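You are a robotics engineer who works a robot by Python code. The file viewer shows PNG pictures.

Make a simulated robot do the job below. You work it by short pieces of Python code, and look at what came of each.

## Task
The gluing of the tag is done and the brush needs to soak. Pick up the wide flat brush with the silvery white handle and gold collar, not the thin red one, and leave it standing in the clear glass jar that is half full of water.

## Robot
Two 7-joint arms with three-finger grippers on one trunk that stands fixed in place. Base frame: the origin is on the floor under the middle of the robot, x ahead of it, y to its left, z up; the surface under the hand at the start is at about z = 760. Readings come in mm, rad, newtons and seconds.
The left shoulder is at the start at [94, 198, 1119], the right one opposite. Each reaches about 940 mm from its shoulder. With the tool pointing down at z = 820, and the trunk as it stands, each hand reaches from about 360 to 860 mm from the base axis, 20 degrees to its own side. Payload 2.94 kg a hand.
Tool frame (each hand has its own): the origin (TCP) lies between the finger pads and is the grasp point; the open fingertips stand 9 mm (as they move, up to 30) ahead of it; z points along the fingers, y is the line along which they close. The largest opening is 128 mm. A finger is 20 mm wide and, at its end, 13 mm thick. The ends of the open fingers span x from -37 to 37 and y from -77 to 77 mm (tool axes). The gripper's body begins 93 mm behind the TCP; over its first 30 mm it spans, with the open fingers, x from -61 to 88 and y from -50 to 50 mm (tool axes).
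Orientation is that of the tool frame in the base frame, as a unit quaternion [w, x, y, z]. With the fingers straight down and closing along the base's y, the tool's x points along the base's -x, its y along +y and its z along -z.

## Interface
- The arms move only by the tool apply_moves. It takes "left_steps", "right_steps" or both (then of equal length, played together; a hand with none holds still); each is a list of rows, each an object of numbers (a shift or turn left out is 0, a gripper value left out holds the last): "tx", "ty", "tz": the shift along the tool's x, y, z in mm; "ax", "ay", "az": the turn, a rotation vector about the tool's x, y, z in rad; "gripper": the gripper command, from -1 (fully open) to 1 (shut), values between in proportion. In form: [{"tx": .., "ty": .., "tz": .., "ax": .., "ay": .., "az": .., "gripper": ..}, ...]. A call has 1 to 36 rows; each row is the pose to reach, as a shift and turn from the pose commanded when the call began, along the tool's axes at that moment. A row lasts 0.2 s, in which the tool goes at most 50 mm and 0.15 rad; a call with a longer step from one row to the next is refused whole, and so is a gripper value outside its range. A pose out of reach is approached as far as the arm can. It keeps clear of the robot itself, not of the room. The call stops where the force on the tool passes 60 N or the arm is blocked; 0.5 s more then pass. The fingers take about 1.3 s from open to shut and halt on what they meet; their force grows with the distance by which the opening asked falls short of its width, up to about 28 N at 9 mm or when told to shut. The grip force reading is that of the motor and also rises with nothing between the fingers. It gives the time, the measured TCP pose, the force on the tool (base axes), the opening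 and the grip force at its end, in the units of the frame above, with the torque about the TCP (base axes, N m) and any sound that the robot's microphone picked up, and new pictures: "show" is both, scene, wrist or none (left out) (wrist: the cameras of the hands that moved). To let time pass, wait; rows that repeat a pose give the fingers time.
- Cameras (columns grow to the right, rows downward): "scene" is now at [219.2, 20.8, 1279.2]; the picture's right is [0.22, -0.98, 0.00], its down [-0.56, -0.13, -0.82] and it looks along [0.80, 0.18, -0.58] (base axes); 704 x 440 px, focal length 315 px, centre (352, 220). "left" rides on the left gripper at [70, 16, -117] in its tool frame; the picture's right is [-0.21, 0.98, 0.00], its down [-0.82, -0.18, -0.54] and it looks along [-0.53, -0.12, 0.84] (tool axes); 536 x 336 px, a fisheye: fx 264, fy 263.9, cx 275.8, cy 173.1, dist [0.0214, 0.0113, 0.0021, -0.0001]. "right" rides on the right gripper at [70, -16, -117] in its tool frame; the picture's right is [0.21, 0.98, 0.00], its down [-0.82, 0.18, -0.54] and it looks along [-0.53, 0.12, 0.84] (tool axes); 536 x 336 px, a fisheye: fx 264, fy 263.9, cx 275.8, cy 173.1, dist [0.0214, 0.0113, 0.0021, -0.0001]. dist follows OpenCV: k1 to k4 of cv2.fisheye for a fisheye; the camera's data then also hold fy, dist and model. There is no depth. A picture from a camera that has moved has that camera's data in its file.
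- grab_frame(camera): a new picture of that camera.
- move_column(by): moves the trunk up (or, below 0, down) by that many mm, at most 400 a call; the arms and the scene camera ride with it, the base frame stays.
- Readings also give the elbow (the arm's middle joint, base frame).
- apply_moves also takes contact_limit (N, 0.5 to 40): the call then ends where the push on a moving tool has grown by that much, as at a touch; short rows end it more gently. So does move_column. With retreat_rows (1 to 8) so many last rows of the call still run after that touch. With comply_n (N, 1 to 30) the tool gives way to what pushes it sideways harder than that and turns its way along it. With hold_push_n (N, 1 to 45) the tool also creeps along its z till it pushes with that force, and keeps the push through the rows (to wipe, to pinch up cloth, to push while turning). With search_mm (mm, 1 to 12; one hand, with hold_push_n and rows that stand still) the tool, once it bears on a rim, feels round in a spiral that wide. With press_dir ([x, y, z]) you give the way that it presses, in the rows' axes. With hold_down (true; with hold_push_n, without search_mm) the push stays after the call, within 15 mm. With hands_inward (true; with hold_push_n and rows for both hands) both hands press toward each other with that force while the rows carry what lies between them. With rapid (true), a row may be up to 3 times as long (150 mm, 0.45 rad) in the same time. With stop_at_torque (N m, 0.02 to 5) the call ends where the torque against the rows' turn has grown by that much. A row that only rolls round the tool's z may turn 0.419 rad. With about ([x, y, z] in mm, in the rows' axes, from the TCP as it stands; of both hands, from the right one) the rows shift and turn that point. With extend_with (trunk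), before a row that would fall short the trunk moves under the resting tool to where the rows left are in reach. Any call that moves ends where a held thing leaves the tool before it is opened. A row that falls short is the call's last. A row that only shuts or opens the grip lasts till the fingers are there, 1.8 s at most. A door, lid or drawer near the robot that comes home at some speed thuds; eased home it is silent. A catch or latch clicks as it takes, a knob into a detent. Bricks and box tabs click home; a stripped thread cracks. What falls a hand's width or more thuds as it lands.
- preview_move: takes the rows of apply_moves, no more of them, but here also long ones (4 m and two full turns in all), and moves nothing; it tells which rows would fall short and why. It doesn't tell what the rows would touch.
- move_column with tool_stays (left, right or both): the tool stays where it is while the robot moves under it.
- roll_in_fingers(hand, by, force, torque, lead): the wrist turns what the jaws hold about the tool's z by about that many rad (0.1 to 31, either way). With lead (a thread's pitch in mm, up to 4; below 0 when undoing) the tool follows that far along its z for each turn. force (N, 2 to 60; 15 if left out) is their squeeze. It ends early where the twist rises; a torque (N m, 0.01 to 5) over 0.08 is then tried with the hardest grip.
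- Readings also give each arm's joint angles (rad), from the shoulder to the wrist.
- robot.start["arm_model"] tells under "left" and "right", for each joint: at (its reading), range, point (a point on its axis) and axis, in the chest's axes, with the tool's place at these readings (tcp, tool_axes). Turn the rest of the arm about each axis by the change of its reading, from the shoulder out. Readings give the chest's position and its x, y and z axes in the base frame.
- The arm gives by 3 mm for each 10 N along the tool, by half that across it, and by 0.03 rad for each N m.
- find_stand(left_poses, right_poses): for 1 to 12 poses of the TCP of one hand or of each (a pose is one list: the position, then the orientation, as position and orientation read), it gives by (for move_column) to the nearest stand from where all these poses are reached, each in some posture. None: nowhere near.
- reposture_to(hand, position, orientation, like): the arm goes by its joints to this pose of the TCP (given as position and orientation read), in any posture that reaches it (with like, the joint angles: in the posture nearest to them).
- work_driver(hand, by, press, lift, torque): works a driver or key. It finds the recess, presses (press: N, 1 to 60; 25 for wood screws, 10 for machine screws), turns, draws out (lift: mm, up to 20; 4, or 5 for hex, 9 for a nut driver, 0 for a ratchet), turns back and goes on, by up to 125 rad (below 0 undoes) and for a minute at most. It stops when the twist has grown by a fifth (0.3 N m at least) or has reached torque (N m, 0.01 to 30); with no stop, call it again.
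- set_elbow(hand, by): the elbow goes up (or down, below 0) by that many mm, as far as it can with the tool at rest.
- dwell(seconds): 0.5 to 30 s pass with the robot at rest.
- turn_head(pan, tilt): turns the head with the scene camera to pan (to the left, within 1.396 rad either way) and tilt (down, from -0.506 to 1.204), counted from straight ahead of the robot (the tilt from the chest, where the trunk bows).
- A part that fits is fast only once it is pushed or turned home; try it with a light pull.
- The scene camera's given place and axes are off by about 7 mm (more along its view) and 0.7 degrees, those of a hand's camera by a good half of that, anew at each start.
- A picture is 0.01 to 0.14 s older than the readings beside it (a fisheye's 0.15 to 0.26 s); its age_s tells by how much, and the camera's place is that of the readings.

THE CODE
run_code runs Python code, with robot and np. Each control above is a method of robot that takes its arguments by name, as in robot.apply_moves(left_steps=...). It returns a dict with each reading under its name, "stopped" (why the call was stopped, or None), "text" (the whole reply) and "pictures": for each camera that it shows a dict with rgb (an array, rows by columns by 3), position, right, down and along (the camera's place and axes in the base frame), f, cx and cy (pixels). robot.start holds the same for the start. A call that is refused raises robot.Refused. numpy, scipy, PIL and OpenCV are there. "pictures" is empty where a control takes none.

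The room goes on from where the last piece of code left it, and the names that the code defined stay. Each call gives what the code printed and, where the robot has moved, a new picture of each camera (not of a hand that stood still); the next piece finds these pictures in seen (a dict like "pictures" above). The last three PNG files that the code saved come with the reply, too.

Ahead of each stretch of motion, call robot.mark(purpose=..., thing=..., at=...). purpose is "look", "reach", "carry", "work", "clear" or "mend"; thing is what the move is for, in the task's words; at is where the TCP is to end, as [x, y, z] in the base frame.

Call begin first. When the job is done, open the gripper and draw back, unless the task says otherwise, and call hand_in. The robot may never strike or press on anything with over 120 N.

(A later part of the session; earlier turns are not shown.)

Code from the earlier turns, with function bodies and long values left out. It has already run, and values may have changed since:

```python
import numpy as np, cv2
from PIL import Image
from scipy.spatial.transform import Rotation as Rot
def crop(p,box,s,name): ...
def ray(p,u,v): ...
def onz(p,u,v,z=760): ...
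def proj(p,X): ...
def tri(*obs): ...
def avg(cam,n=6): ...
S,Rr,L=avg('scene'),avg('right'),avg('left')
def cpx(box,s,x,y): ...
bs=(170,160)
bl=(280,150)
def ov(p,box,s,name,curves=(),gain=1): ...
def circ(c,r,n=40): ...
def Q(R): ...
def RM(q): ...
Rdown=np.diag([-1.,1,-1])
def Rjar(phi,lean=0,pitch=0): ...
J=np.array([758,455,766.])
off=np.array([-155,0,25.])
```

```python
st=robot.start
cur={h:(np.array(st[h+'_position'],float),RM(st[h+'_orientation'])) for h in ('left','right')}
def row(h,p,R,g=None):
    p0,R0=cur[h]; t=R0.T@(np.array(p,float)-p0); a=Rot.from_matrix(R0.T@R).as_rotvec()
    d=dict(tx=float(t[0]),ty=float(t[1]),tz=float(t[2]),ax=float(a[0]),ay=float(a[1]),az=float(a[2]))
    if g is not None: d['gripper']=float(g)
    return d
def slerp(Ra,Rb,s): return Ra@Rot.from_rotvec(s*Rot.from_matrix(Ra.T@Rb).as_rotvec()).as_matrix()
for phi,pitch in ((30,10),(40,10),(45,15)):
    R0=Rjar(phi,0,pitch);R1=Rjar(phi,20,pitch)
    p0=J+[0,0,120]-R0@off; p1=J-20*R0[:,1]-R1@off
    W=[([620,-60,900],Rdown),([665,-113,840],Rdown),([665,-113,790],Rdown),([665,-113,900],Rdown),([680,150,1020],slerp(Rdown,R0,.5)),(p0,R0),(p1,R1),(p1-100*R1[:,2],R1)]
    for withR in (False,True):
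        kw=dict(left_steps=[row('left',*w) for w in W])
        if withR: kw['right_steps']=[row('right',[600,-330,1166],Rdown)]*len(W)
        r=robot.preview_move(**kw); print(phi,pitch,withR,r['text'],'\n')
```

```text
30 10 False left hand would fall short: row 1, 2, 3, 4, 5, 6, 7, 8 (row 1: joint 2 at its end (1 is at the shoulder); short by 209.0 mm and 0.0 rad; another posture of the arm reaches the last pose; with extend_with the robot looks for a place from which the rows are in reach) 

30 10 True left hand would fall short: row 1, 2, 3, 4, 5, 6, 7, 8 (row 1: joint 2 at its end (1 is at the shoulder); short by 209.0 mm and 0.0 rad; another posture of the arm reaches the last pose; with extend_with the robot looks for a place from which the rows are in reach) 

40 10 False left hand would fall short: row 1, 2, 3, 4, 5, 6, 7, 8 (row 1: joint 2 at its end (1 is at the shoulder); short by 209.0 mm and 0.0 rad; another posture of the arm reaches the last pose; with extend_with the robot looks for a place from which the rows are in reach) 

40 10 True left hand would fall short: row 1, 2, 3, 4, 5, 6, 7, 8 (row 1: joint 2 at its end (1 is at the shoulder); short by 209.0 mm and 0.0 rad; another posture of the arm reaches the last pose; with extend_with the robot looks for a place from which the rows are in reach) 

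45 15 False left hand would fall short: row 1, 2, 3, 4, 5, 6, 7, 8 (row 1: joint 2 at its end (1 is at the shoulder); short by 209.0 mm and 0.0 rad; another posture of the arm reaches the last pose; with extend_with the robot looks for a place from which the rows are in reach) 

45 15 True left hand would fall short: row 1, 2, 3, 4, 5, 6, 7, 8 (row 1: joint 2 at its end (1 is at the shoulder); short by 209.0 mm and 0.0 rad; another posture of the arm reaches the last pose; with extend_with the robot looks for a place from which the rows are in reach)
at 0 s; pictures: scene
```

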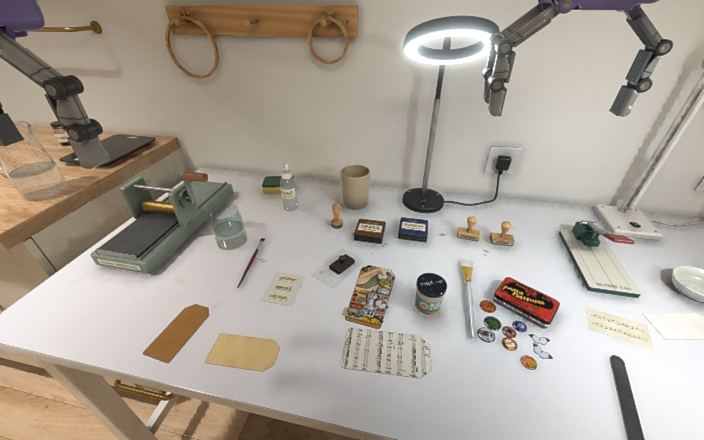

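```python
from scipy.optimize import least_squares
AM=st['arm_model']; CP=np.array(st['chest position']); CA=np.array(st['chest axes']).T
def rod(a,t):
    a=np.array(a);a=a/np.linalg.norm(a);K=np.array([[0,-a[2],a[1]],[a[2],0,-a[0]],[-a[1],a[0],0]]);return np.eye(3)+np.sin(t)*K+(1-np.cos(t))*K@K
def fk(h,q,pts=False):
    m=AM[h];R=np.eye(3);t=np.zeros(3);PP=[]
    for i in range(7):
        pt=np.array(m['point'][i]);PP.append(CP+CA@(R@pt+t))
        Ri=rod(m['axis'][i],q[i]-m['at'][i]); t=t+R@(pt-Ri@pt);R=R@Ri
    p=CP+CA@(R@np.array(m['tcp'])+t);Rt=CA@R@np.array(m['tool_axes']).T
    return (p,Rt,PP) if pts else (p,Rt)
print(fk('left',st['left_joint angles'],True))
def ik(h,p,R,q0,w=1.0,mar=0.05):
    rg=np.array(AM[h]['range']);lo,hi=rg[:,0]+mar,rg[:,1]-mar
    q0=np.clip(q0,lo+1e-4,hi-1e-4)
    def f(q):
        a,b=fk(h,q);return np.r_[a-p,300*Rot.from_matrix(R.T@b).as_rotvec(),w*(q-q0)]
    s=least_squares(f,q0,bounds=(lo,hi),max_nfev=60);return s.x,np.linalg.norm(s.fun[:6])
rng=np.random.default_rng(0)
def sols(h,p,R,n=30):
    rg=np.array(AM[h]['range']);o=[]
    for i in range(n):
        q,e=ik(h,np.array(p,float),R,rng.uniform(rg[:,0],rg[:,1]),.1,0.02)
        if e<1:o.append(q)
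    o.sort(key=lambda q:(q[5]>0,q[2]))
    for q in o:print(np.round(q,2),fk(h,q,True)[2][3].round())
print('grasp');sols('left',[665,-113,790],Rdown)
R0=Rjar(40,0,10);p0=J+[0,0,120]-R0@off
print('jar');sols('left',p0,R0)
```

```text
(array([ 439.073,  387.604, 1153.612]), array([[-1.   ,  0.   , -0.001],
       [ 0.   ,  1.   ,  0.   ],
       [ 0.001,  0.   , -1.   ]]), [array([  83.64,  125.7 , 1123.31]), array([  94.096,  197.801, 1119.811]), array([ 111.663,  301.31 , 1149.978]), array([ 177.801,  533.831, 1236.287]), array([ 269.013,  505.045, 1294.384]), array([ 439.163,  387.566, 1391.62 ]), array([ 439.172,  387.575, 1336.612])])
grasp
[ 2.39  0.31 -2.26  1.05  2.37 -0.96  0.88] [ 464.   94. 1202.]
[ 2.34  0.35 -2.14  1.05  2.22 -1.02  0.94] [ 470.  110. 1189.]
[ 1.78  0.34 -0.97  1.05  1.1  -1.65  0.99] [ 459.  154. 1015.]
[ 1.74  0.31 -0.86  1.05  1.   -1.71  0.96] [452. 147. 999.]
[ 1.71  0.28 -0.78  1.05  0.92 -1.75  0.93] [447. 141. 988.]
[ 1.58  0.07 -0.34  1.04  0.42 -1.91  0.72] [411.  93. 943.]
[ 2.1   0.44 -1.63  1.06 -1.43  1.28 -2.09] [ 479.  153. 1120.]
[ 2.07  0.44 -1.58  1.06 -1.48  1.31 -2.08] [ 479.  155. 1112.]
[ 2.02  0.44 -1.48  1.06 -1.57  1.37 -2.08] [ 478.  159. 1096.]
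[ 1.88  0.4  -1.19  1.05 -1.83  1.53 -2.1 ] [ 469.  161. 1049.]
[ 1.85  0.38 -1.12  1.05 -1.89  1.57 -2.11] [ 466.  160. 1038.]
[ 1.84  0.38 -1.11  1.05 -1.9   1.57 -2.11] [ 466.  159. 1037.]
jar
[ 2.35  1.48 -2.11  1.81  0.28 -1.32 -1.09] [ 329.  468. 1240.]
[ 2.19  1.51 -1.89  1.81  0.25 -1.34 -1.17] [ 324.  479. 1218.]
[ 1.6   1.49 -1.12  1.81  0.15 -1.39 -1.43] [ 310.  500. 1139.]
[-0.49  2.5   0.59  1.67  0.46 -1.17 -0.9 ] [ 330.  412. 1284.]
[ 1.45 -0.03  0.91  1.8  -0.59 -0.85  2.98] [381. 112. 894.]
[ 1.45 -0.03  0.91  1.8  -0.59 -0.85  2.98] [381. 112. 894.]
[ 1.5  -0.07  0.99  1.8  -0.58 -0.81  2.9 ] [386.  93. 908.]
[ 1.51 -0.07  0.99  1.8  -0.58 -0.81  2.89] [387.  92. 909.]
[ 1.52 -0.08  1.02  1.81 -0.58 -0.8   2.87] [388.  88. 913.]
[ 1.74 -0.17  1.3   1.81 -0.51 -0.67  2.56] [405.  41. 970.]
[ 2.23 -0.14  1.94  1.81 -0.1  -0.51  1.68] [ 431.    5. 1121.]
[ 2.3  -0.11  2.03  1.81 -0.01 -0.5   1.52] [ 434.    8. 1145.]
[ 2.64  0.2   2.55  1.79  0.45 -0.62  0.57] [ 435.   78. 1286.]
[ 2.42  1.46 -2.21  1.8  -2.84  1.3   2.09] [ 332.  462. 1251.]
[ 2.42  1.46 -2.21  1.8  -2.84  1.3   2.09] [ 332.  462. 1251.]
[1.05 0.8  0.05 1.78 2.84 1.33 0.85] [312. 403. 904.]
[1.05 0.8  0.05 1.78 2.84 1.33 0.85] [312. 403. 904.]
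[1.05 0.8  0.05 1.78 2.84 1.33 0.85] [312. 403. 904.]
[1.05 0.8  0.05 1.78 2.84 1.33 0.85] [312. 403. 904.]
[1.14 0.4  0.4  1.79 2.65 1.15 0.42] [338. 276. 852.]
[1.17 0.33 0.46 1.79 2.63 1.12 0.34] [343. 253. 850.]
[-0.44  2.55  0.5   1.67 -2.66  1.15  2.29] [ 333.  400. 1294.]
[1.2  0.27 0.52 1.79 2.61 1.08 0.27] [348. 231. 851.]
[ 1.37  0.04  0.8   1.8   2.56  0.91 -0.04] [372. 140. 877.]
[ 1.62 -0.13  1.15  1.81  2.59  0.73 -0.42] [397.  62. 939.]
[ 2.52  0.05  2.35  1.8  -2.84  0.54 -2.22] [ 437.   38. 1232.]
[ 2.53  0.06  2.37  1.8  -2.83  0.55 -2.25] [ 437.   41. 1237.]
at 0 s; pictures: none, as the robot has not moved
```

```python
def bez(P,s):
    P=[np.array(p,float) for p in P]
    while len(P)>1: P=[a*(1-s)+b*s for a,b in zip(P[:-1],P[1:])]
    return P[0]
def ease(n): 
    t=np.arange(1,n+1)/n; return t*t*(3-2*t)
pl=cur['left'][0]; pre=np.array([668,-113,880.])
for c1,c2 in (([500,386,950],[660,-60,930]),([620,386,1000],[660,-60,930]),([650,350,1100],[660,-60,950]),([440,386,900],[600,-60,900]),([450,200,1000],[600,-100,930])):
    rows=[row('left',bez([pl,c1,c2,pre],s),Rdown) for s in ease(26)]
    print(c1,c2,robot.preview_move(left_steps=rows)['text'])
print(robot.preview_move(right_steps=[row('right',[640,-320,1166],Rdown)])['text'])
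qs=np.array(st['left_joint angles'])
qg,e=ik('left',pre,Rdown,np.array([2.1,.44,-1.5,1.06,1.6,-1.4,1.06]));print(qg,e)
for s in np.linspace(0,1,11):
    p,R,PP=fk('left',qs+(qg-qs)*s,True);print(p.round(),R[:,2].round(2),PP[3].round(),PP[5].round())
```

```text
[500, 386, 950] [660, -60, 930] left hand would fall short: row 14, 15, 16, 17, 18, 19, 20, 21, 22, 23, 24, 25, 26 (row 14: joint 2 at its end (1 is at the shoulder); short by 25.0 mm and 0.0 rad; the last pose is in reach with the trunk moved by 50.0 mm; with extend_with the robot looks for a place from which the rows are in reach)
[620, 386, 1000] [660, -60, 930] left hand would fall short: row 13, 14, 15, 16, 17, 18, 19, 20, 21, 22, 23, 24, 25, 26 (row 13: joint 2 at its end (1 is at the shoulder); short by 13.0 mm and 0.0 rad; the last pose is in reach with the trunk moved by 50.0 mm; with extend_with the robot looks for a place from which the rows are in reach)
[650, 350, 1100] [660, -60, 950] left hand would fall short: row 13, 14, 15, 16, 17, 18, 19, 20, 21, 22, 23, 24, 25, 26 (row 13: joint 2 at its end (1 is at the shoulder); short by 35.0 mm and 0.0 rad; the last pose is in reach with the trunk moved by 50.0 mm; with extend_with the robot looks for a place from which the rows are in reach)
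[440, 386, 900] [600, -60, 900] left hand would fall short: row 15, 16, 17, 18, 19, 20, 21, 22, 23, 24, 25, 26 (row 15: joint 2 at its end (1 is at the shoulder); short by 47.0 mm and 0.0 rad; the last pose is in reach with the trunk moved by 50.0 mm; with extend_with the robot looks for a place from which the rows are in reach)
[450, 200, 1000] [600, -100, 930] left hand would fall short: row 13, 14, 15, 16, 17, 18, 19, 20, 21, 22, 23, 24, 25, 26 (row 13: joint 2 at its end (1 is at the shoulder); short by 27.0 mm and 0.0 rad; the last pose is in reach with the trunk moved by 50.0 mm; with extend_with the robot looks for a place from which the rows are in reach)
every row is in reach
[ 2.15   0.49  -1.455  1.101  1.664 -1.468  1.072] 0.00047993563703682067
[ 439.  388. 1154.] [-0.  0. -1.] [ 178.  534. 1236.] [ 439.  388. 1392.]
[ 468.  402. 1110.] [ 0.01 -0.17 -0.99] [ 187.  545. 1186.] [ 466.  443. 1345.]
[ 503.  395. 1061.] [-0.   -0.32 -0.95] [ 211.  545. 1137.] [ 504.  470. 1287.]
[ 541.  363. 1011.] [-0.04 -0.43 -0.9 ] [ 247.  531. 1094.] [ 550.  465. 1226.]
[580. 309. 967.] [-0.09 -0.5  -0.86] [ 291.  504. 1062.] [ 601.  427. 1172.]
[612. 236. 931.] [-0.15 -0.52 -0.84] [ 340.  466. 1044.] [ 648.  360. 1131.]
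[635. 154. 905.] [-0.21 -0.49 -0.85] [ 387.  417. 1040.] [ 684.  271. 1106.]
[647.  71. 888.] [-0.24 -0.42 -0.88] [ 429.  359. 1051.] [ 704.  170. 1096.]
[653.  -4. 877.] [-0.23 -0.3  -0.93] [ 460.  296. 1076.] [ 707.   67. 1098.]
[657. -66. 873.] [-0.15 -0.16 -0.98] [ 478.  231. 1110.] [ 693.  -29. 1106.]
[ 668. -113.  880.] [ 0.  0. -1.] [ 481.  166. 1150.] [ 668. -113. 1118.]
at 0 s; pictures: scene
```

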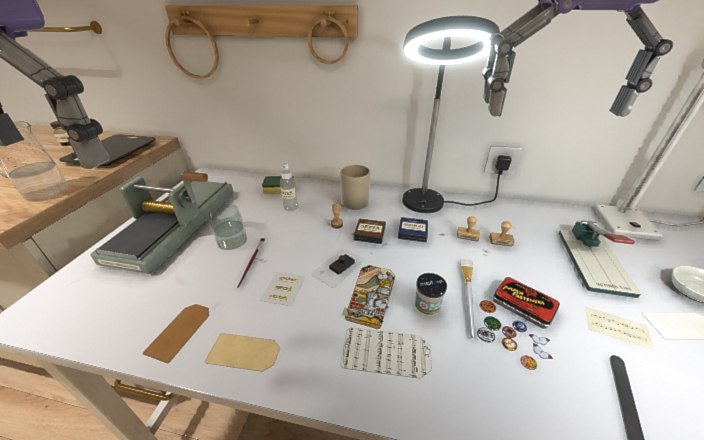

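```python
def upd(r):
    global last; last=r
    for h in ('left','right'):
        if h+'_position' in r: cur[h]=(np.array(r[h+'_position'],float),RM(r[h+'_orientation']))
pr=cur['right'][0]; tr=np.array([630,-330,1166.])
robot.mark(purpose='clear',thing='room above the wide flat brush',at=list(tr))
r=robot.apply_moves(right_steps=[row('right',pr+(tr-pr)*s,Rdown) for s in ease(8)]);upd(r);print(r['text'])
assert r['stopped'] is None and np.linalg.norm(cur['right'][0]-tr)<25
pre=np.array([668,-114,940.])
qg,e=ik('left',pre,Rdown,np.array([2.2,.5,-1.45,1.06,1.7,-1.5,1.06]));print(qg,e)
robot.mark(purpose='reach',thing='wide flat brush',at=[670,-114,791])
r=robot.reposture_to(hand='left',position=list(pre),orientation=[0,0,1,0],like=[float(x) for x in qg]);upd(r);print(r['text'])
```

```text
clock: 2.1
left_position: [440.0, 386.0, 1153.1]
left_orientation: [-0.001, 0.0, 1.0, -0.001]
left_wrist_force: [0.2, 1.2, -0.1]
left_torque: [-0.01, 0.03, 0.03]
left_grip_width: 128.0
left_grip_force: 0.0
left_joint angles: [0.52, 1.899, 0.632, 1.824, 2.023, -2.011, 0.604]
left_elbow: [179.0, 534.8, 1236.8]
right_position: [628.8, -331.7, 1166.0]
right_orientation: [0.0, 0.0, 1.0, 0.001]
right_wrist_force: [-0.5, -0.2, 0.8]
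right_torque: [0.01, -0.01, 0.04]
right_grip_width: 128.0
right_grip_force: 0.1
right_joint angles: [2.354, 1.412, -1.278, 1.306, -1.34, 1.977, -2.662]
right_elbow: [344.9, -447.0, 1265.0]
right joints allow a turn about the tool's z of: [0.175, -0.349]
trunk travel left (down, up): [-338.0, 209.0]
chest position: [67.0, 0.1, 1133.9]
chest axes: [[0.8419, -0.0001, -0.5397], [0.0001, 1.0, 0.0], [0.5397, 0.0, 0.8419]]
head pan, tilt: [0.222, 0.616]
[ 2.235  0.51  -1.435  1.094  1.723 -1.541  1.065] 0.00026952786773763027
Traceback (most recent call last):
  File "code9", line 13, in <module>
    r=robot.reposture_to(hand='left',position=list(pre),orientation=[0,0,1,0],like=[float(x) for x in qg]);upd(r);print(r['text'])
Refused: it found no way there; nothing moved
at 2 s; pictures: scene, right
```

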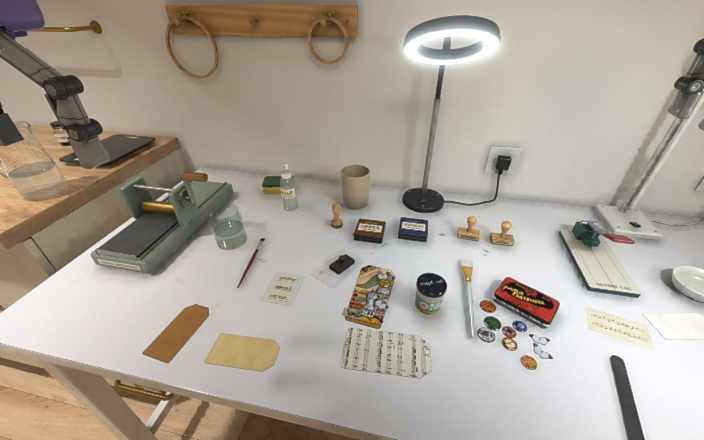

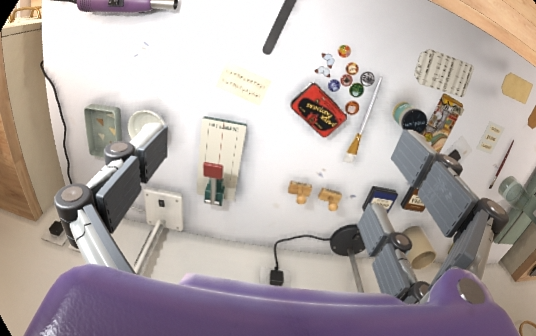

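```python
R2=seen['right']
for s in np.linspace(0,1,11):
    p,R,PP=fk('left',qs+(qg-qs)*s,True);print(p.round(),R[:,2].round(2),PP[3].round(),PP[5].round())
print(robot.find_stand(left_poses=[list(pre)+Q(Rdown)])['text'])
print(robot.find_stand(left_poses=[[668,-114,880]+Q(Rdown)])['text'])
rows=[row('left',*fk('left',qs+(qg-qs)*s)) for s in ease(24)]
print(robot.preview_move(left_steps=rows)['text'])
for tgt in ([668,-114,940],[668,-114,880],[668,-114,790],[620,50,950],[580,150,1000]):
    print(tgt,robot.preview_move(left_steps=[row('left',tgt,Rdown)])['text'])
```

```text
[ 439.  388. 1154.] [-0.  0. -1.] [ 178.  534. 1236.] [ 439.  388. 1392.]
[ 466.  401. 1114.] [ 0.01 -0.17 -0.99] [ 187.  545. 1187.] [ 465.  442. 1349.]
[ 501.  393. 1070.] [-0.   -0.32 -0.95] [ 212.  544. 1139.] [ 501.  469. 1295.]
[ 540.  361. 1026.] [-0.04 -0.43 -0.9 ] [ 249.  530. 1098.] [ 548.  464. 1240.]
[579. 306. 988.] [-0.09 -0.5  -0.86] [ 295.  504. 1069.] [ 600.  427. 1192.]
[612. 234. 959.] [-0.15 -0.53 -0.84] [ 345.  465. 1055.] [ 648.  360. 1158.]
[636. 152. 940.] [-0.21 -0.5  -0.84] [ 393.  415. 1055.] [ 686.  271. 1140.]
[649.  70. 930.] [-0.24 -0.42 -0.87] [ 434.  358. 1072.] [ 707.  171. 1138.]
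[655.  -5. 926.] [-0.23 -0.31 -0.92] [ 464.  295. 1101.] [ 709.   68. 1146.]
[659. -67. 928.] [-0.15 -0.16 -0.98] [ 479.  230. 1139.] [ 695.  -29. 1160.]
[ 668. -114.  940.] [-0.  0. -1.] [ 478.  165. 1183.] [ 668. -114. 1178.]
by: None
by: None
left hand would fall short: row 14, 15, 16, 17, 18, 19, 20, 21, 22, 23, 24 (row 14: joint 2 at its end (1 is at the shoulder); short by 35.0 mm and 0.017 rad; the last pose is in reach with the trunk moved by 100.0 mm; with extend_with the robot looks for a place from which the rows are in reach)
[668, -114, 940] left hand would fall short: row 1 (row 1: joint 2 at its end (1 is at the shoulder); short by 275.0 mm and 0.0 rad; the last pose is in reach with the trunk moved by 100.0 mm; with extend_with the robot looks for a place from which the rows are in reach)
[668, -114, 880] left hand would fall short: row 1 (row 1: joint 2 at its end (1 is at the shoulder); short by 285.0 mm and 0.0 rad; the last pose is in reach with the trunk moved by 50.0 mm; with extend_with the robot looks for a place from which the rows are in reach)
[668, -114, 790] left hand would fall short: row 1 (row 1: joint 2 at its end (1 is at the shoulder); short by 311.0 mm and 0.0 rad; another posture of the arm reaches the last pose; with extend_with the robot looks for a place from which the rows are in reach)
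[620, 50, 950] left hand would fall short: row 1 (row 1: joint 2 at its end (1 is at the shoulder); short by 104.0 mm and 0.0 rad; the last pose is in reach with the trunk moved by 50.0 mm; with extend_with the robot looks for a place from which the rows are in reach)
[580, 150, 1000] every row is in reach
at 2 s; pictures: scene
```

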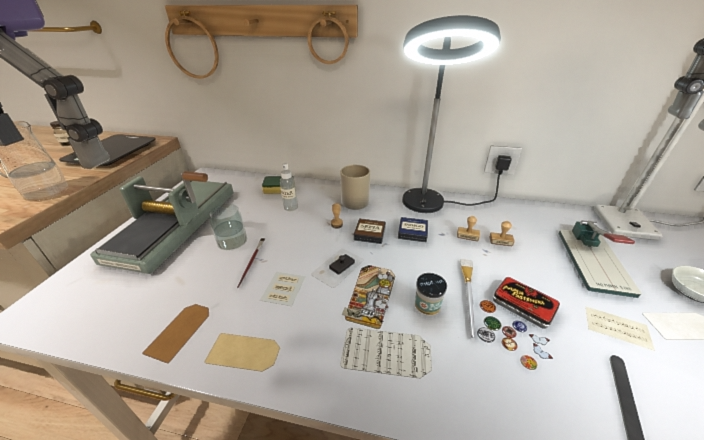

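```python
import time
t0=time.time()
for y in (100,0,-60,-114):
    print(y,[ (z,robot.find_stand(left_poses=[[668,y,z]+Q(Rdown)])['text']) for z in (790,820,850,880,940)],round(time.time()-t0))
for x in (560,620):
    print(x,[ (z,robot.find_stand(left_poses=[[x,-114,z]+Q(Rdown)])['text']) for z in (790,850,940)],round(time.time()-t0))
```

```text
100 [(790, 'by: 0.0'), (820, 'by: 0.0'), (850, 'by: 0.0'), (880, 'by: 0.0'), (940, 'by: 100.0')] 0
0 [(790, 'by: 0.0'), (820, 'by: 0.0'), (850, 'by: 0.0'), (880, 'by: 100.0'), (940, 'by: 100.0')] 1
-60 [(790, 'by: 0.0'), (820, 'by: 0.0'), (850, 'by: 100.0'), (880, 'by: 100.0'), (940, 'by: 100.0')] 1
-114 [(790, 'by: 0.0'), (820, 'by: None'), (850, 'by: None'), (880, 'by: None'), (940, 'by: None')] 2
560 [(790, 'by: 0.0'), (850, 'by: 100.0'), (940, 'by: 100.0')] 2
620 [(790, 'by: 0.0'), (850, 'by: 100.0'), (940, 'by: 100.0')] 2
at 2 s; pictures: scene
```

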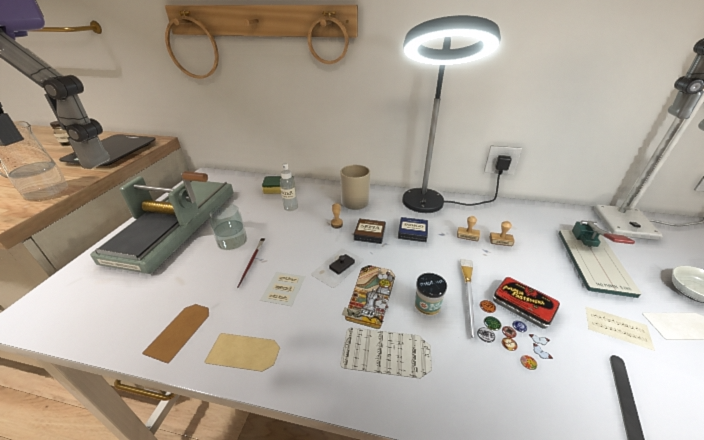

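```python
for tgt in ([668,114,940],[668,114,880],[668,114,790],[668,-114,790],[668,-100,940]):
    print(tgt,robot.preview_move(right_steps=[row('right',tgt,Rdown)])['text'],robot.find_stand(right_poses=[tgt+Q(Rdown)])['text'])
for phi,pitch,lean in ((45,0,0),(45,10,0),(45,10,15),(45,10,22),(50,15,15),(40,15,15),(55,10,15)):
    R0=Rjar(phi,lean,pitch)
    p1=J-R0@off; p0=p1+R0[:,0]*120
    W=[([665,-113,790],Rdown),([665,-113,900],Rdown),([680,150,1020],slerp(Rdown,R0,.5)),(p0,R0),(p1,R0)]
    print(phi,pitch,lean,p0.round(),p1.round(),robot.preview_move(right_steps=[row('right',*w) for w in W])['text'])
    print('  ',ik('right',p1,R0,np.array([2.,0,-1.2,.4,0,0.2,0]),.1,0.0))
```

```text
[668, 114, 940] every row is in reach by: 0.0
[668, 114, 880] every row is in reach by: -100.0
[668, 114, 790] every row is in reach by: -200.0
[668, -114, 790] every row is in reach by: -100.0
[668, -100, 940] every row is in reach by: 0.0
45 0 0 [ 740.  437. 1041.] [740. 437. 921.] right hand would fall short: row 4, 5 (row 4: the arm would meet the robot's body; short by 27.0 mm and 0.122 rad; another posture of the arm reaches the last pose; with extend_with the robot looks for a place from which the rows are in reach)
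   (array([ 1.971, -0.042, -1.634,  0.668, -0.702, -0.505, -0.777]), np.float64(0.0025575502546639245))
45 10 0 [ 774.  471. 1041.] [760. 457. 923.] right hand would fall short: row 4, 5 (row 4: the arm would meet the robot's body; short by 18.0 mm and 0.07 rad; the last pose is in reach with the trunk moved by -50.0 mm; with extend_with the robot looks for a place from which the rows are in reach)
   (array([ 2.074, -0.177, -1.749,  0.376, -0.319, -0.234, -0.932]), np.float64(0.0027276176139813405))
45 10 15 [ 824.  420. 1032.] [787. 428. 918.] right hand would fall short: row 4, 5 (row 4: the arm would meet the robot's body; short by 71.0 mm and 0.332 rad; the last pose is in reach with the trunk moved by -50.0 mm; with extend_with the robot looks for a place from which the rows are in reach)
   (array([ 2.033, -0.142, -1.656,  0.327, -0.613, -0.163, -0.491]), np.float64(0.00021008321240045274))
45 10 22 [ 845.  396. 1021.] [799. 414. 912.] right hand would fall short: row 4, 5 (row 4: the arm is stretched; short by 10.0 mm and 0.052 rad; the last pose is in reach with the trunk moved by -50.0 mm; with extend_with the robot looks for a place from which the rows are in reach)
   (array([ 2.008, -0.166, -1.598,  0.226, -1.113, -0.114,  0.062]), np.float64(0.006654256683783966))
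50 15 15 [ 841.  443. 1029.] [798. 440. 917.] right hand would fall short: row 4, 5 (row 4: the arm is stretched; short by 55.0 mm and 0.209 rad; the last pose is in reach with the trunk moved by -100.0 mm; with extend_with the robot looks for a place from which the rows are in reach)
   (array([ 2.042, -0.187, -1.45 ,  0.178, -0.5  ,  0.072, -0.817]), np.float64(15.880671740626369))
40 15 15 [ 838.  429. 1029.] [795. 434. 917.] right hand would fall short: row 4, 5 (row 4: the arm is stretched; short by 31.0 mm and 0.14 rad; the last pose is in reach with the trunk moved by -100.0 mm; with extend_with the robot looks for a place from which the rows are in reach)
   (array([ 2.061, -0.235, -1.589,  0.179,  0.296, -0.148, -1.42 ]), np.float64(7.17473734114711))
55 10 15 [ 829.  432. 1032.] [792. 433. 918.] right hand would fall short: row 4, 5 (row 4: the arm is stretched; short by 35.0 mm and 0.14 rad; the last pose is in reach with the trunk moved by -50.0 mm; with extend_with the robot looks for a place from which the rows are in reach)
   (array([ 1.959, -0.179, -0.93 ,  0.176, -0.423,  0.195, -1.466]), np.float64(11.244958160127366))
at 2 s; pictures: scene
```

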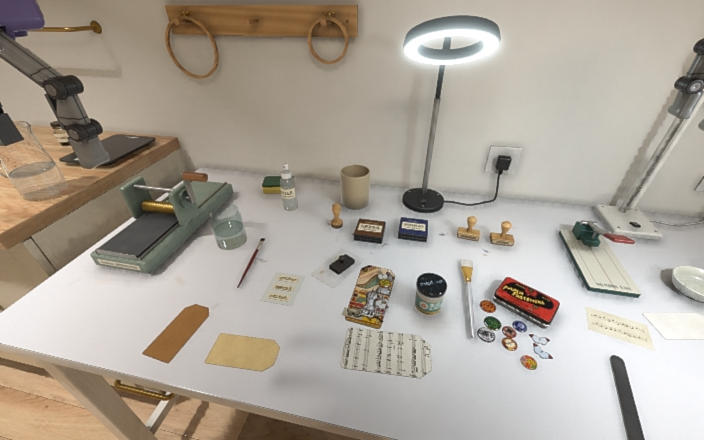

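```python
robot.mark(purpose='reach',thing='wide flat brush',at=[670,-114,791])
for tgt in ([650,-60,935],[635,0,935],[615,60,940],[590,120,950],[560,180,960]):
    qg,e=ik('left',np.array(tgt,float),Rdown,np.array([1.95,.7,-1.3,1.3,1.6,-1.6,0.9]))
    try:
        r=robot.reposture_to(hand='left',position=tgt,orientation=[0,0,1,0],like=[float(x) for x in qg]);upd(r);print(tgt,qg,r['text']);break
    except robot.Refused as ex: print(tgt,qg,ex)
```

```text
[650, -60, 935] [ 2.098  0.659 -1.257  1.328  1.586 -1.633  1.131] it found no way there; nothing moved
[635, 0, 935] [ 2.049  0.824 -1.238  1.507  1.598 -1.633  1.14 ] it found no way there; nothing moved
[615, 60, 940] [ 2.007  0.992 -1.214  1.667  1.621 -1.633  1.13 ] it found no way there; nothing moved
[590, 120, 950] [ 1.972  1.168 -1.187  1.81   1.66  -1.63   1.099] it found no way there; nothing moved
[560, 180, 960] [ 1.941  1.357 -1.169  1.937  1.708 -1.612  1.043] it found no way there; nothing moved
at 2 s; pictures: scene
```

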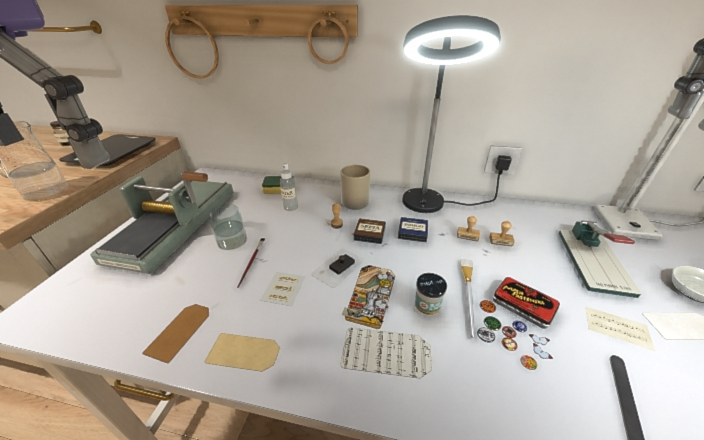

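```python
def tilt(v): return Rot.from_rotvec(v).as_matrix()@Rdown
for via in ([440,386,900],[520,350,900],[560,300,880],[600,330,950],[480,300,850],[560,386,1000],[640,300,1000],[700,250,1000]):
  for tv in ([0,0,0],[0,-.5,0],[-.5,0,0]):
    t=robot.preview_move(left_steps=[row('left',via,tilt(tv)),row('left',[640,-60,900],Rdown),row('left',[668,-114,880],Rdown),row('left',[668,-114,790],Rdown)])['text']
    print(via,tv,t[:130])
```

```text
[440, 386, 900] [0, 0, 0] left hand would fall short: row 2, 3, 4 (row 2: the arm would meet the robot's body; short by 104.0 mm and 0.0 rad; another postur
[440, 386, 900] [0, -0.5, 0] left hand would fall short: row 2, 3, 4 (row 2: the arm would meet the robot's body; short by 86.0 mm and 0.087 rad; another postu
[440, 386, 900] [-0.5, 0, 0] left hand would fall short: row 2, 3, 4 (row 2: the arm would meet the robot's body; short by 98.0 mm and 0.105 rad; another postu
[520, 350, 900] [0, 0, 0] left hand would fall short: row 2, 3, 4 (row 2: joint 2 at its end (1 is at the shoulder); short by 215.0 mm and 0.0 rad; another 
[520, 350, 900] [0, -0.5, 0] left hand would fall short: row 2, 3, 4 (row 2: the arm would meet the robot's body; short by 84.0 mm and 0.087 rad; another postu
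[520, 350, 900] [-0.5, 0, 0] left hand would fall short: row 2, 3, 4 (row 2: the arm would meet the robot's body; short by 107.0 mm and 0.122 rad; another post
[560, 300, 880] [0, 0, 0] left hand would fall short: row 2, 3, 4 (row 2: joint 2 at its end (1 is at the shoulder); short by 226.0 mm and 0.0 rad; another 
[560, 300, 880] [0, -0.5, 0] left hand would fall short: row 2, 3, 4 (row 2: joint 2 at its end (1 is at the shoulder); short by 188.0 mm and 0.244 rad; anothe
[560, 300, 880] [-0.5, 0, 0] left hand would fall short: row 2, 3, 4 (row 2: joint 2 at its end (1 is at the shoulder); short by 179.0 mm and 0.244 rad; anothe
[600, 330, 950] [0, 0, 0] left hand would fall short: row 2, 3, 4 (row 2: joint 2 at its end (1 is at the shoulder); short by 236.0 mm and 0.0 rad; another 
[600, 330, 950] [0, -0.5, 0] left hand would fall short: row 2, 3, 4 (row 2: joint 2 at its end (1 is at the shoulder); short by 193.0 mm and 0.244 rad; anothe
[600, 330, 950] [-0.5, 0, 0] left hand would fall short: row 2, 3, 4 (row 2: joint 2 at its end (1 is at the shoulder); short by 190.0 mm and 0.244 rad; anothe
[480, 300, 850] [0, 0, 0] left hand would fall short: row 2, 3, 4 (row 2: joint 2 at its end (1 is at the shoulder); short by 216.0 mm and 0.0 rad; another 
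[480, 300, 850] [0, -0.5, 0] left hand would fall short: row 2, 3, 4 (row 2: the arm would meet the robot's body; short by 62.0 mm and 0.087 rad; another postu
[480, 300, 850] [-0.5, 0, 0] left hand would fall short: row 2, 3, 4 (row 2: the arm would meet the robot's body; short by 100.0 mm and 0.14 rad; another postu
[560, 386, 1000] [0, 0, 0] left hand would fall short: row 2, 3, 4 (row 2: joint 2 at its end (1 is at the shoulder); short by 226.0 mm and 0.0 rad; another 
[560, 386, 1000] [0, -0.5, 0] left hand would fall short: row 2, 3, 4 (row 2: the arm would meet the robot's body; short by 112.0 mm and 0.122 rad; another post
[560, 386, 1000] [-0.5, 0, 0] left hand would fall short: row 2, 3, 4 (row 2: joint 2 at its end (1 is at the shoulder); short by 186.0 mm and 0.209 rad; anothe
[640, 300, 1000] [0, 0, 0] left hand would fall short: row 2, 3, 4 (row 2: joint 2 at its end (1 is at the shoulder); short by 270.0 mm and 0.0 rad; another 
[640, 300, 1000] [0, -0.5, 0] left hand would fall short: row 2, 3, 4 (row 2: joint 2 at its end (1 is at the shoulder); short by 203.0 mm and 0.262 rad; anothe
[640, 300, 1000] [-0.5, 0, 0] left hand would fall short: row 2, 3, 4 (row 2: joint 2 at its end (1 is at the shoulder); short by 205.0 mm and 0.262 rad; anothe
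[700, 250, 1000] [0, 0, 0] left hand would fall short: row 1, 2, 3, 4 (row 1: joint 2 at its end (1 is at the shoulder); short by 32.0 mm and 0.0 rad; anothe
[700, 250, 1000] [0, -0.5, 0] left hand would fall short: row 2, 3, 4 (row 2: joint 2 at its end (1 is at the shoulder); short by 231.0 mm and 0.349 rad; anothe
[700, 250, 1000] [-0.5, 0, 0] left hand would fall short: row 2, 3, 4 (row 2: joint 2 at its end (1 is at the shoulder); short by 281.0 mm and 0.419 rad; anothe
at 2 s; pictures: scene
```

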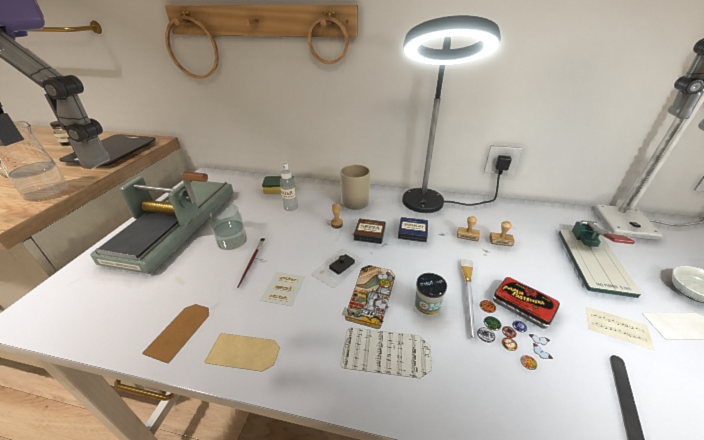

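```python
for via,tv in (([440,386,900],[0,0,0]),([480,300,850],[0,-.5,0]),([520,350,900],[0,-.5,0]),([520,300,880],[0,-.8,0]),([560,300,900],[0,-1.0,0])):
  for tgt in ([600,50,900],[640,0,900],[640,-60,900],[600,-114,830],[668,-114,830],[668,-114,790],[700,-114,850]):
    ls=[row('left',via,tilt(tv)),row('left',tgt,Rdown)]
    t=robot.preview_move(left_steps=ls)['text']
    t2=robot.preview_move(left_steps=ls,right_steps=[row('right',[560,-480,1166],Rdown)]*2)['text']
    print(via,tv,tgt,t[27:115] or 'OK','|',t2[27:115] or 'OK')
```

```text
[440, 386, 900] [0, 0, 0] [600, 50, 900] OK | OK
[440, 386, 900] [0, 0, 0] [640, 0, 900]  row 2 (row 2: the arm would meet the robot's body; short by 61.0 mm and 0.0 rad; the la |  row 2 (row 2: the arm would meet the robot's body; short by 61.0 mm and 0.0 rad; the la
[440, 386, 900] [0, 0, 0] [640, -60, 900]  row 2 (row 2: the arm would meet the robot's body; short by 104.0 mm and 0.0 rad; the l |  row 2 (row 2: the arm would meet the robot's body; short by 104.0 mm and 0.0 rad; the l
[440, 386, 900] [0, 0, 0] [600, -114, 830]  row 2 (row 2: the arm would meet the robot's body; short by 12.0 mm and 0.0 rad; anothe |  row 2 (row 2: the arm would meet the robot's body; short by 12.0 mm and 0.0 rad; anothe
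[440, 386, 900] [0, 0, 0] [668, -114, 830]  row 2 (row 2: the arm would meet the robot's body; short by 93.0 mm and 0.0 rad; the la |  row 2 (row 2: the arm would meet the robot's body; short by 93.0 mm and 0.0 rad; the la
[440, 386, 900] [0, 0, 0] [668, -114, 790]  row 2 (row 2: the arm would meet the robot's body; short by 69.0 mm and 0.0 rad; anothe |  row 2 (row 2: the arm would meet the robot's body; short by 69.0 mm and 0.0 rad; anothe
[440, 386, 900] [0, 0, 0] [700, -114, 850]  row 2 (row 2: the arm would meet the robot's body; short by 153.0 mm and 0.0 rad; no cl |  row 2 (row 2: the arm would meet the robot's body; short by 153.0 mm and 0.0 rad; no cl
[480, 300, 850] [0, -0.5, 0] [600, 50, 900] OK | OK
[480, 300, 850] [0, -0.5, 0] [640, 0, 900]  row 2 (row 2: the arm would meet the robot's body; short by 36.0 mm and 0.052 rad; the  |  row 2 (row 2: the arm would meet the robot's body; short by 36.0 mm and 0.052 rad; the 
[480, 300, 850] [0, -0.5, 0] [640, -60, 900]  row 2 (row 2: the arm would meet the robot's body; short by 62.0 mm and 0.087 rad; the  |  row 2 (row 2: the arm would meet the robot's body; short by 62.0 mm and 0.087 rad; the 
[480, 300, 850] [0, -0.5, 0] [600, -114, 830]  row 2 (row 2: the arm would meet the robot's body; short by 7.0 mm and 0.0 rad; another |  row 2 (row 2: the arm would meet the robot's body; short by 7.0 mm and 0.0 rad; another
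[480, 300, 850] [0, -0.5, 0] [668, -114, 830]  row 2 (row 2: the arm would meet the robot's body; short by 65.0 mm and 0.07 rad; the l |  row 2 (row 2: the arm would meet the robot's body; short by 65.0 mm and 0.07 rad; the l
[480, 300, 850] [0, -0.5, 0] [668, -114, 790]  row 2 (row 2: the arm would meet the robot's body; short by 42.0 mm and 0.052 rad; anot |  row 2 (row 2: the arm would meet the robot's body; short by 42.0 mm and 0.052 rad; anot
[480, 300, 850] [0, -0.5, 0] [700, -114, 850]  row 2 (row 2: the arm would meet the robot's body; short by 92.0 mm and 0.105 rad; no c |  row 2 (row 2: the arm would meet the robot's body; short by 92.0 mm and 0.105 rad; no c
[520, 350, 900] [0, -0.5, 0] [600, 50, 900] OK | OK
[520, 350, 900] [0, -0.5, 0] [640, 0, 900]  row 2 (row 2: the arm would meet the robot's body; short by 47.0 mm and 0.07 rad; the l |  row 2 (row 2: the arm would meet the robot's body; short by 47.0 mm and 0.07 rad; the l
[520, 350, 900] [0, -0.5, 0] [640, -60, 900]  row 2 (row 2: the arm would meet the robot's body; short by 84.0 mm and 0.087 rad; the  |  row 2 (row 2: the arm would meet the robot's body; short by 84.0 mm and 0.087 rad; the 
[520, 350, 900] [0, -0.5, 0] [600, -114, 830]  row 2 (row 2: the arm would meet the robot's body; short by 24.0 mm and 0.017 rad; anot |  row 2 (row 2: the arm would meet the robot's body; short by 24.0 mm and 0.017 rad; anot
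[520, 350, 900] [0, -0.5, 0] [668, -114, 830]  row 2 (row 2: the arm would meet the robot's body; short by 73.0 mm and 0.07 rad; the l |  row 2 (row 2: the arm would meet the robot's body; short by 73.0 mm and 0.07 rad; the l
[520, 350, 900] [0, -0.5, 0] [668, -114, 790]  row 2 (row 2: the arm would meet the robot's body; short by 59.0 mm and 0.07 rad; anoth |  row 2 (row 2: the arm would meet the robot's body; short by 59.0 mm and 0.07 rad; anoth
[520, 350, 900] [0, -0.5, 0] [700, -114, 850]  row 2 (row 2: the arm would meet the robot's body; short by 126.0 mm and 0.122 rad; no  |  row 2 (row 2: the arm would meet the robot's body; short by 126.0 mm and 0.122 rad; no 
[520, 300, 880] [0, -0.8, 0] [600, 50, 900] OK | OK
[520, 300, 880] [0, -0.8, 0] [640, 0, 900]  row 2 (row 2: the arm would meet the robot's body; short by 33.0 mm and 0.087 rad; the  |  row 2 (row 2: the arm would meet the robot's body; short by 33.0 mm and 0.087 rad; the 
[520, 300, 880] [0, -0.8, 0] [640, -60, 900]  row 2 (row 2: the arm would meet the robot's body; short by 59.0 mm and 0.122 rad; the  |  row 2 (row 2: the arm would meet the robot's body; short by 59.0 mm and 0.122 rad; the 
[520, 300, 880] [0, -0.8, 0] [600, -114, 830] OK | OK
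[520, 300, 880] [0, -0.8, 0] [668, -114, 830]  row 2 (row 2: the arm would meet the robot's body; short by 50.0 mm and 0.087 rad; the  |  row 2 (row 2: the arm would meet the robot's body; short by 50.0 mm and 0.087 rad; the 
[520, 300, 880] [0, -0.8, 0] [668, -114, 790]  row 2 (row 2: the arm would meet the robot's body; short by 25.0 mm and 0.052 rad; anot |  row 2 (row 2: the arm would meet the robot's body; short by 25.0 mm and 0.052 rad; anot
[520, 300, 880] [0, -0.8, 0] [700, -114, 850]  row 2 (row 2: the arm would meet the robot's body; short by 88.0 mm and 0.157 rad; no c |  row 2 (row 2: the arm would meet the robot's body; short by 88.0 mm and 0.157 rad; no c
[560, 300, 900] [0, -1.0, 0] [600, 50, 900] OK | OK
[560, 300, 900] [0, -1.0, 0] [640, 0, 900]  row 2 (row 2: the arm would meet the robot's body; short by 32.0 mm and 0.105 rad; the  |  row 2 (row 2: the arm would meet the robot's body; short by 32.0 mm and 0.105 rad; the 
[560, 300, 900] [0, -1.0, 0] [640, -60, 900]  row 2 (row 2: the arm would meet the robot's body; short by 56.0 mm and 0.157 rad; the  |  row 2 (row 2: the arm would meet the robot's body; short by 56.0 mm and 0.157 rad; the 
[560, 300, 900] [0, -1.0, 0] [600, -114, 830] OK | OK
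[560, 300, 900] [0, -1.0, 0] [668, -114, 830]  row 2 (row 2: the arm would meet the robot's body; short by 48.0 mm and 0.105 rad; the  |  row 2 (row 2: the arm would meet the robot's body; short by 48.0 mm and 0.105 rad; the 
[560, 300, 900] [0, -1.0, 0] [668, -114, 790]  row 2 (row 2: the arm would meet the robot's body; short by 23.0 mm and 0.052 rad; anot |  row 2 (row 2: the arm would meet the robot's body; short by 23.0 mm and 0.052 rad; anot
[560, 300, 900] [0, -1.0, 0] [700, -114, 850]  row 2 (row 2: the arm would meet the robot's body; short by 72.0 mm and 0.157 rad; no c |  row 2 (row 2: the arm would meet the robot's body; short by 72.0 mm and 0.157 rad; no c
at 2 s; pictures: scene
```

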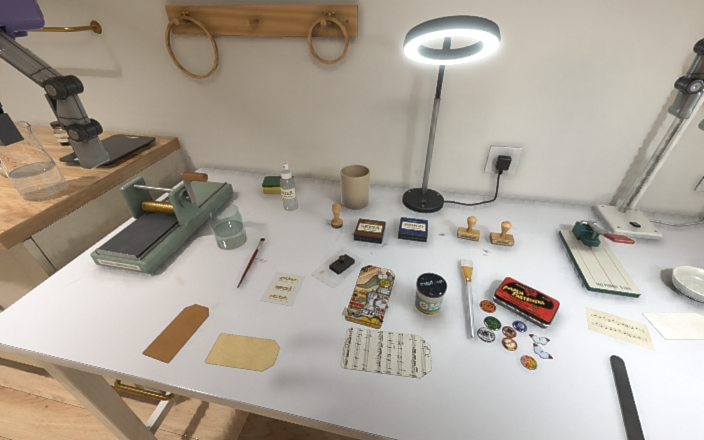

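```python
pl=cur['left'][0]
def path1(c1,c2,end,tv,n=22,g=None):
    rows=[]
    for s in ease(n):
        rows.append(row('left',bez([pl,c1,c2,end],s),tilt(np.array(tv)*np.sin(np.pi*s**.7)),None if g is None else -1+(g+1)*s))
    return rows
end=[590,70,900]
for c1,c2 in (([440,386,950],[470,350,880]),([440,386,900],[440,386,880]),([460,386,1000],[540,250,900]),([450,386,950],[500,300,900]),([490,280,1070],[540,175,985])):
  for tv in ([0,0,0],[0,-.3,0],[-.2,-.3,0],[-.3,-.5,0]):
    rows=path1(c1,c2,end,tv)
    t=robot.preview_move(left_steps=rows+[row('left',[610,-114,880],Rdown),row('left',[668,-114,850],Rdown),row('left',[668,-114,790],Rdown)])['text']
    print(c1,c2,tv,t[27:150] or 'OK')
# min-norm guess of the elbow
q=qs.copy()
for s in ease(22):
    q,e=ik('left',bez([pl,[440,386,900],[440,386,880],end],s),Rdown,q,1,0.0)
    print(np.round(q,2),fk('left',q,True)[2][3].round(),round(e,1))
```

```text
[440, 386, 950] [470, 350, 880] [0, 0, 0]  row 19, 20, 21, 22, 23, 24, 25 (row 19: joint 2 at its end (1 is at the shoulder); short by 26.0 mm and 0.0 rad; another p
[440, 386, 950] [470, 350, 880] [0, -0.3, 0]  row 23, 24, 25 (row 23: the arm would meet the robot's body; short by 137.0 mm and 0.0 rad; another posture of the arm rea
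[440, 386, 950] [470, 350, 880] [-0.2, -0.3, 0]  row 23, 24, 25 (row 23: the arm would meet the robot's body; short by 138.0 mm and 0.0 rad; another posture of the arm rea
[440, 386, 950] [470, 350, 880] [-0.3, -0.5, 0]  row 23, 24, 25 (row 23: the arm would meet the robot's body; short by 136.0 mm and 0.0 rad; another posture of the arm rea
[440, 386, 900] [440, 386, 880] [0, 0, 0]  row 19, 20, 21, 22, 23, 24, 25 (row 19: joint 2 at its end (1 is at the shoulder); short by 19.0 mm and 0.0 rad; another p
[440, 386, 900] [440, 386, 880] [0, -0.3, 0]  row 23, 24, 25 (row 23: the arm would meet the robot's body; short by 136.0 mm and 0.0 rad; another posture of the arm rea
[440, 386, 900] [440, 386, 880] [-0.2, -0.3, 0]  row 23, 24, 25 (row 23: the arm would meet the robot's body; short by 136.0 mm and 0.0 rad; another posture of the arm rea
[440, 386, 900] [440, 386, 880] [-0.3, -0.5, 0]  row 23, 24, 25 (row 23: the arm would meet the robot's body; short by 138.0 mm and 0.0 rad; another posture of the arm rea
[460, 386, 1000] [540, 250, 900] [0, 0, 0]  row 18, 19, 20, 21, 22, 23, 24, 25 (row 18: joint 2 at its end (1 is at the shoulder); short by 24.0 mm and 0.0 rad; anoth
[460, 386, 1000] [540, 250, 900] [0, -0.3, 0]  row 18, 19, 20, 21, 22, 23, 24, 25 (row 18: joint 2 at its end (1 is at the shoulder); short by 14.0 mm and 0.017 rad; ano
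[460, 386, 1000] [540, 250, 900] [-0.2, -0.3, 0]  row 23, 24, 25 (row 23: the arm would meet the robot's body; short by 136.0 mm and 0.0 rad; another posture of the arm rea
[460, 386, 1000] [540, 250, 900] [-0.3, -0.5, 0]  row 23, 24, 25 (row 23: the arm would meet the robot's body; short by 136.0 mm and 0.0 rad; another posture of the arm rea
[450, 386, 950] [500, 300, 900] [0, 0, 0]  row 18, 19, 20, 21, 22, 23, 24, 25 (row 18: joint 2 at its end (1 is at the shoulder); short by 9.0 mm and 0.0 rad; anothe
[450, 386, 950] [500, 300, 900] [0, -0.3, 0]  row 23, 24, 25 (row 23: the arm would meet the robot's body; short by 136.0 mm and 0.0 rad; another posture of the arm rea
[450, 386, 950] [500, 300, 900] [-0.2, -0.3, 0]  row 23, 24, 25 (row 23: the arm would meet the robot's body; short by 136.0 mm and 0.0 rad; another posture of the arm rea
[450, 386, 950] [500, 300, 900] [-0.3, -0.5, 0]  row 23, 24, 25 (row 23: the arm would meet the robot's body; short by 136.0 mm and 0.0 rad; another posture of the arm rea
[490, 280, 1070] [540, 175, 985] [0, 0, 0]  row 17, 18, 19, 20, 21, 22, 23, 24, 25 (row 17: joint 2 at its end (1 is at the shoulder); short by 21.0 mm and 0.0 rad; a
[490, 280, 1070] [540, 175, 985] [0, -0.3, 0]  row 17, 18, 19, 20, 21, 22, 23, 24, 25 (row 17: joint 2 at its end (1 is at the shoulder); short by 6.0 mm and 0.017 rad; 
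[490, 280, 1070] [540, 175, 985] [-0.2, -0.3, 0]  row 18, 19, 20, 21, 22, 23, 24, 25 (row 18: joint 2 at its end (1 is at the shoulder); short by 16.0 mm and 0.035 rad; ano
[490, 280, 1070] [540, 175, 985] [-0.3, -0.5, 0]  row 23, 24, 25 (row 23: the arm would meet the robot's body; short by 138.0 mm and 0.0 rad; another posture of the arm rea
[ 0.52  1.89  0.63  1.83  2.02 -2.    0.61] [ 178.  534. 1235.] 0.0
[ 0.51  1.87  0.62  1.86  2.   -1.99  0.62] [ 178.  537. 1225.] 0.0
[ 0.49  1.83  0.62  1.9   1.97 -1.97  0.63] [ 177.  542. 1211.] 0.0
[ 0.47  1.79  0.6   1.94  1.93 -1.95  0.64] [ 176.  546. 1195.] 0.0
[ 0.45  1.74  0.59  1.99  1.88 -1.92  0.65] [ 173.  550. 1178.] 0.0
[ 0.42  1.7   0.56  2.03  1.83 -1.88  0.65] [ 170.  552. 1164.] 0.0
[ 0.4   1.68  0.52  2.06  1.79 -1.83  0.66] [ 168.  554. 1153.] 0.0
[ 0.39  1.67  0.46  2.08  1.75 -1.77  0.66] [ 166.  555. 1148.] 0.0
[ 0.39  1.68  0.38  2.1   1.72 -1.7   0.67] [ 168.  554. 1150.] 0.0
[ 0.44  1.72  0.26  2.12  1.71 -1.61  0.7 ] [ 175.  552. 1161.] 0.0
[ 0.63  1.69  0.04  2.13  1.67 -1.61  0.74] [ 190.  550. 1147.] 0.0
[ 0.8   1.59 -0.1   2.14  1.61 -1.67  0.79] [ 211.  545. 1116.] 0.0
[ 0.94  1.5  -0.21  2.14  1.55 -1.73  0.85] [ 237.  534. 1088.] 0.0
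[ 1.06  1.4  -0.31  2.13  1.5  -1.79  0.91] [ 266.  518. 1064.] 0.0
[ 1.17  1.3  -0.39  2.1   1.46 -1.85  0.97] [ 297.  497. 1045.] 0.0
[ 1.27  1.2  -0.46  2.06  1.42 -1.89  1.02] [ 329.  471. 1031.] 0.0
[ 1.36  1.1  -0.53  2.01  1.38 -1.93  1.06] [ 358.  441. 1021.] 0.0
[ 1.43  1.01 -0.58  1.95  1.35 -1.95  1.09] [ 383.  411. 1016.] 0.0
[ 1.5   0.93 -0.63  1.88  1.32 -1.96  1.11] [ 402.  384. 1015.] 0.0
[ 1.54  0.87 -0.66  1.83  1.3  -1.97  1.12] [ 416.  361. 1015.] 0.0
[ 1.57  0.83 -0.68  1.78  1.28 -1.97  1.12] [ 425.  345. 1016.] 0.0
[ 1.58  0.82 -0.68  1.77  1.28 -1.97  1.12] [ 428.  340. 1017.] 0.0
at 2 s; pictures: scene
```

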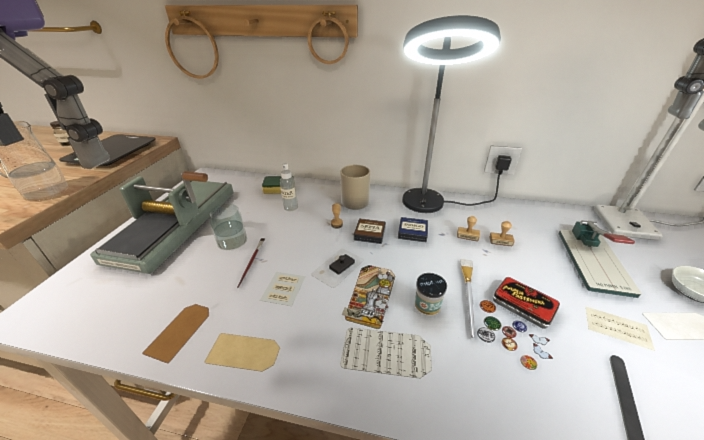

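```python
end=[545,190,915]; n=16; rows=[]
for s in ease(n):
    k=min(1,s/0.45); k=k*k*(3-2*k)
    rows.append(row('left',bez([pl,[460,386,1020],[510,290,925],end],s),tilt(np.array([-.25,-.3,0])*k),-1+1.58*s))
t=robot.preview_move(left_steps=rows+[row('left',[590,70,900],Rdown)])['text'];print(t)
assert t.startswith('every')
robot.mark(purpose='reach',thing='wide flat brush',at=[670,-114,791])
r=robot.apply_moves(left_steps=rows);upd(r);print(r['text'])
q1=np.array(r['left_joint angles'])
pre=np.array([666,-114,895.])
qg,e=ik('left',pre,Rdown,np.array([2.1,.5,-1.5,1.06,1.7,-1.4,1.06]));print(qg,e)
for s in np.linspace(0,1,11):
    p,R,PP=fk('left',q1+(qg-q1)*s,True);print(p.round(),R[:,2].round(2),PP[3].round(),PP[5].round())
print(robot.find_stand(left_poses=[list(pre)+Q(Rdown)])['text'],robot.preview_move(left_steps=[row('left',pre,Rdown)])['text'])
```

```text
every row is in reach
clock: 3.7
left_position: [454.0, 378.0, 1083.0]
left_orientation: [0.056, 0.001, 0.997, -0.044]
left_wrist_force: [0.0, -0.6, 0.6]
left_torque: [0.01, 0.0, 0.02]
left_grip_width: 96.3
left_grip_force: 0.1
left_joint angles: [0.464, 1.691, 0.667, 1.976, 1.88, -1.89, 0.641]
left_elbow: [170.1, 551.3, 1163.0]
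right_position: [628.8, -331.7, 1166.0]
right_orientation: [0.0, 0.0, 1.0, 0.0]
right_wrist_force: [0.3, 0.6, 0.6]
right_torque: [-0.01, 0.02, -0.01]
right_grip_width: 128.0
right_grip_force: 0.1
right_joint angles: [2.356, 1.41, -1.278, 1.306, -1.34, 1.977, -2.662]
right_elbow: [343.2, -444.6, 1265.7]
left joints allow a turn about the tool's z of: [3.665, -2.269]
trunk travel left (down, up): [-338.0, 209.0]
chest position: [66.9, -0.3, 1133.7]
chest axes: [[0.8418, 0.0002, -0.5398], [0.0, 1.0, 0.0003], [0.5398, -0.0003, 0.8418]]
head pan, tilt: [0.22, 0.616]
stops so far: 1
stopped in row 6 (right hand): the arm was blocked (arm near the robot's body); the commanded pose is now the measured one
[ 2.189  0.5   -1.485  1.112  1.709 -1.466  1.076] 0.00042976351380835296
[ 453.  378. 1085.] [ 0.11 -0.09 -0.99] [ 171.  552. 1163.] [ 426.  399. 1321.]
[ 483.  375. 1048.] [ 0.09 -0.24 -0.97] [ 188.  551. 1118.] [ 461.  433. 1277.]
[ 517.  351. 1008.] [ 0.06 -0.38 -0.92] [ 219.  540. 1077.] [ 504.  441. 1228.]
[552. 307. 971.] [ 0.   -0.48 -0.88] [ 258.  518. 1045.] [ 552.  421. 1180.]
[585. 246. 940.] [-0.07 -0.54 -0.84] [ 305.  486. 1024.] [ 601.  374. 1140.]
[610. 173. 917.] [-0.14 -0.55 -0.82] [ 352.  445. 1017.] [ 644.  304. 1112.]
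[625.  96. 900.] [-0.21 -0.51 -0.83] [ 398.  396. 1024.] [ 675.  218. 1098.]
[633.  23. 889.] [-0.24 -0.43 -0.87] [ 436.  341. 1045.] [ 691.  126. 1096.]
[638. -38. 883.] [-0.23 -0.31 -0.92] [ 464.  283. 1078.] [ 692.   36. 1103.]
[647. -84. 883.] [-0.15 -0.16 -0.98] [ 479.  224. 1118.] [ 682.  -46. 1115.]
[ 666. -114.  895.] [-0. -0. -1.] [ 480.  166. 1164.] [ 666. -114. 1133.]
by: None left hand would fall short: row 1 (row 1: joint 2 at its end (1 is at the shoulder); short by 258.0 mm and 0.052 rad; the last pose is in reach with the trunk moved by 100.0 mm; with extend_with the robot looks for a place from which the rows are in reach)
at 4 s; pictures: scene, left
```

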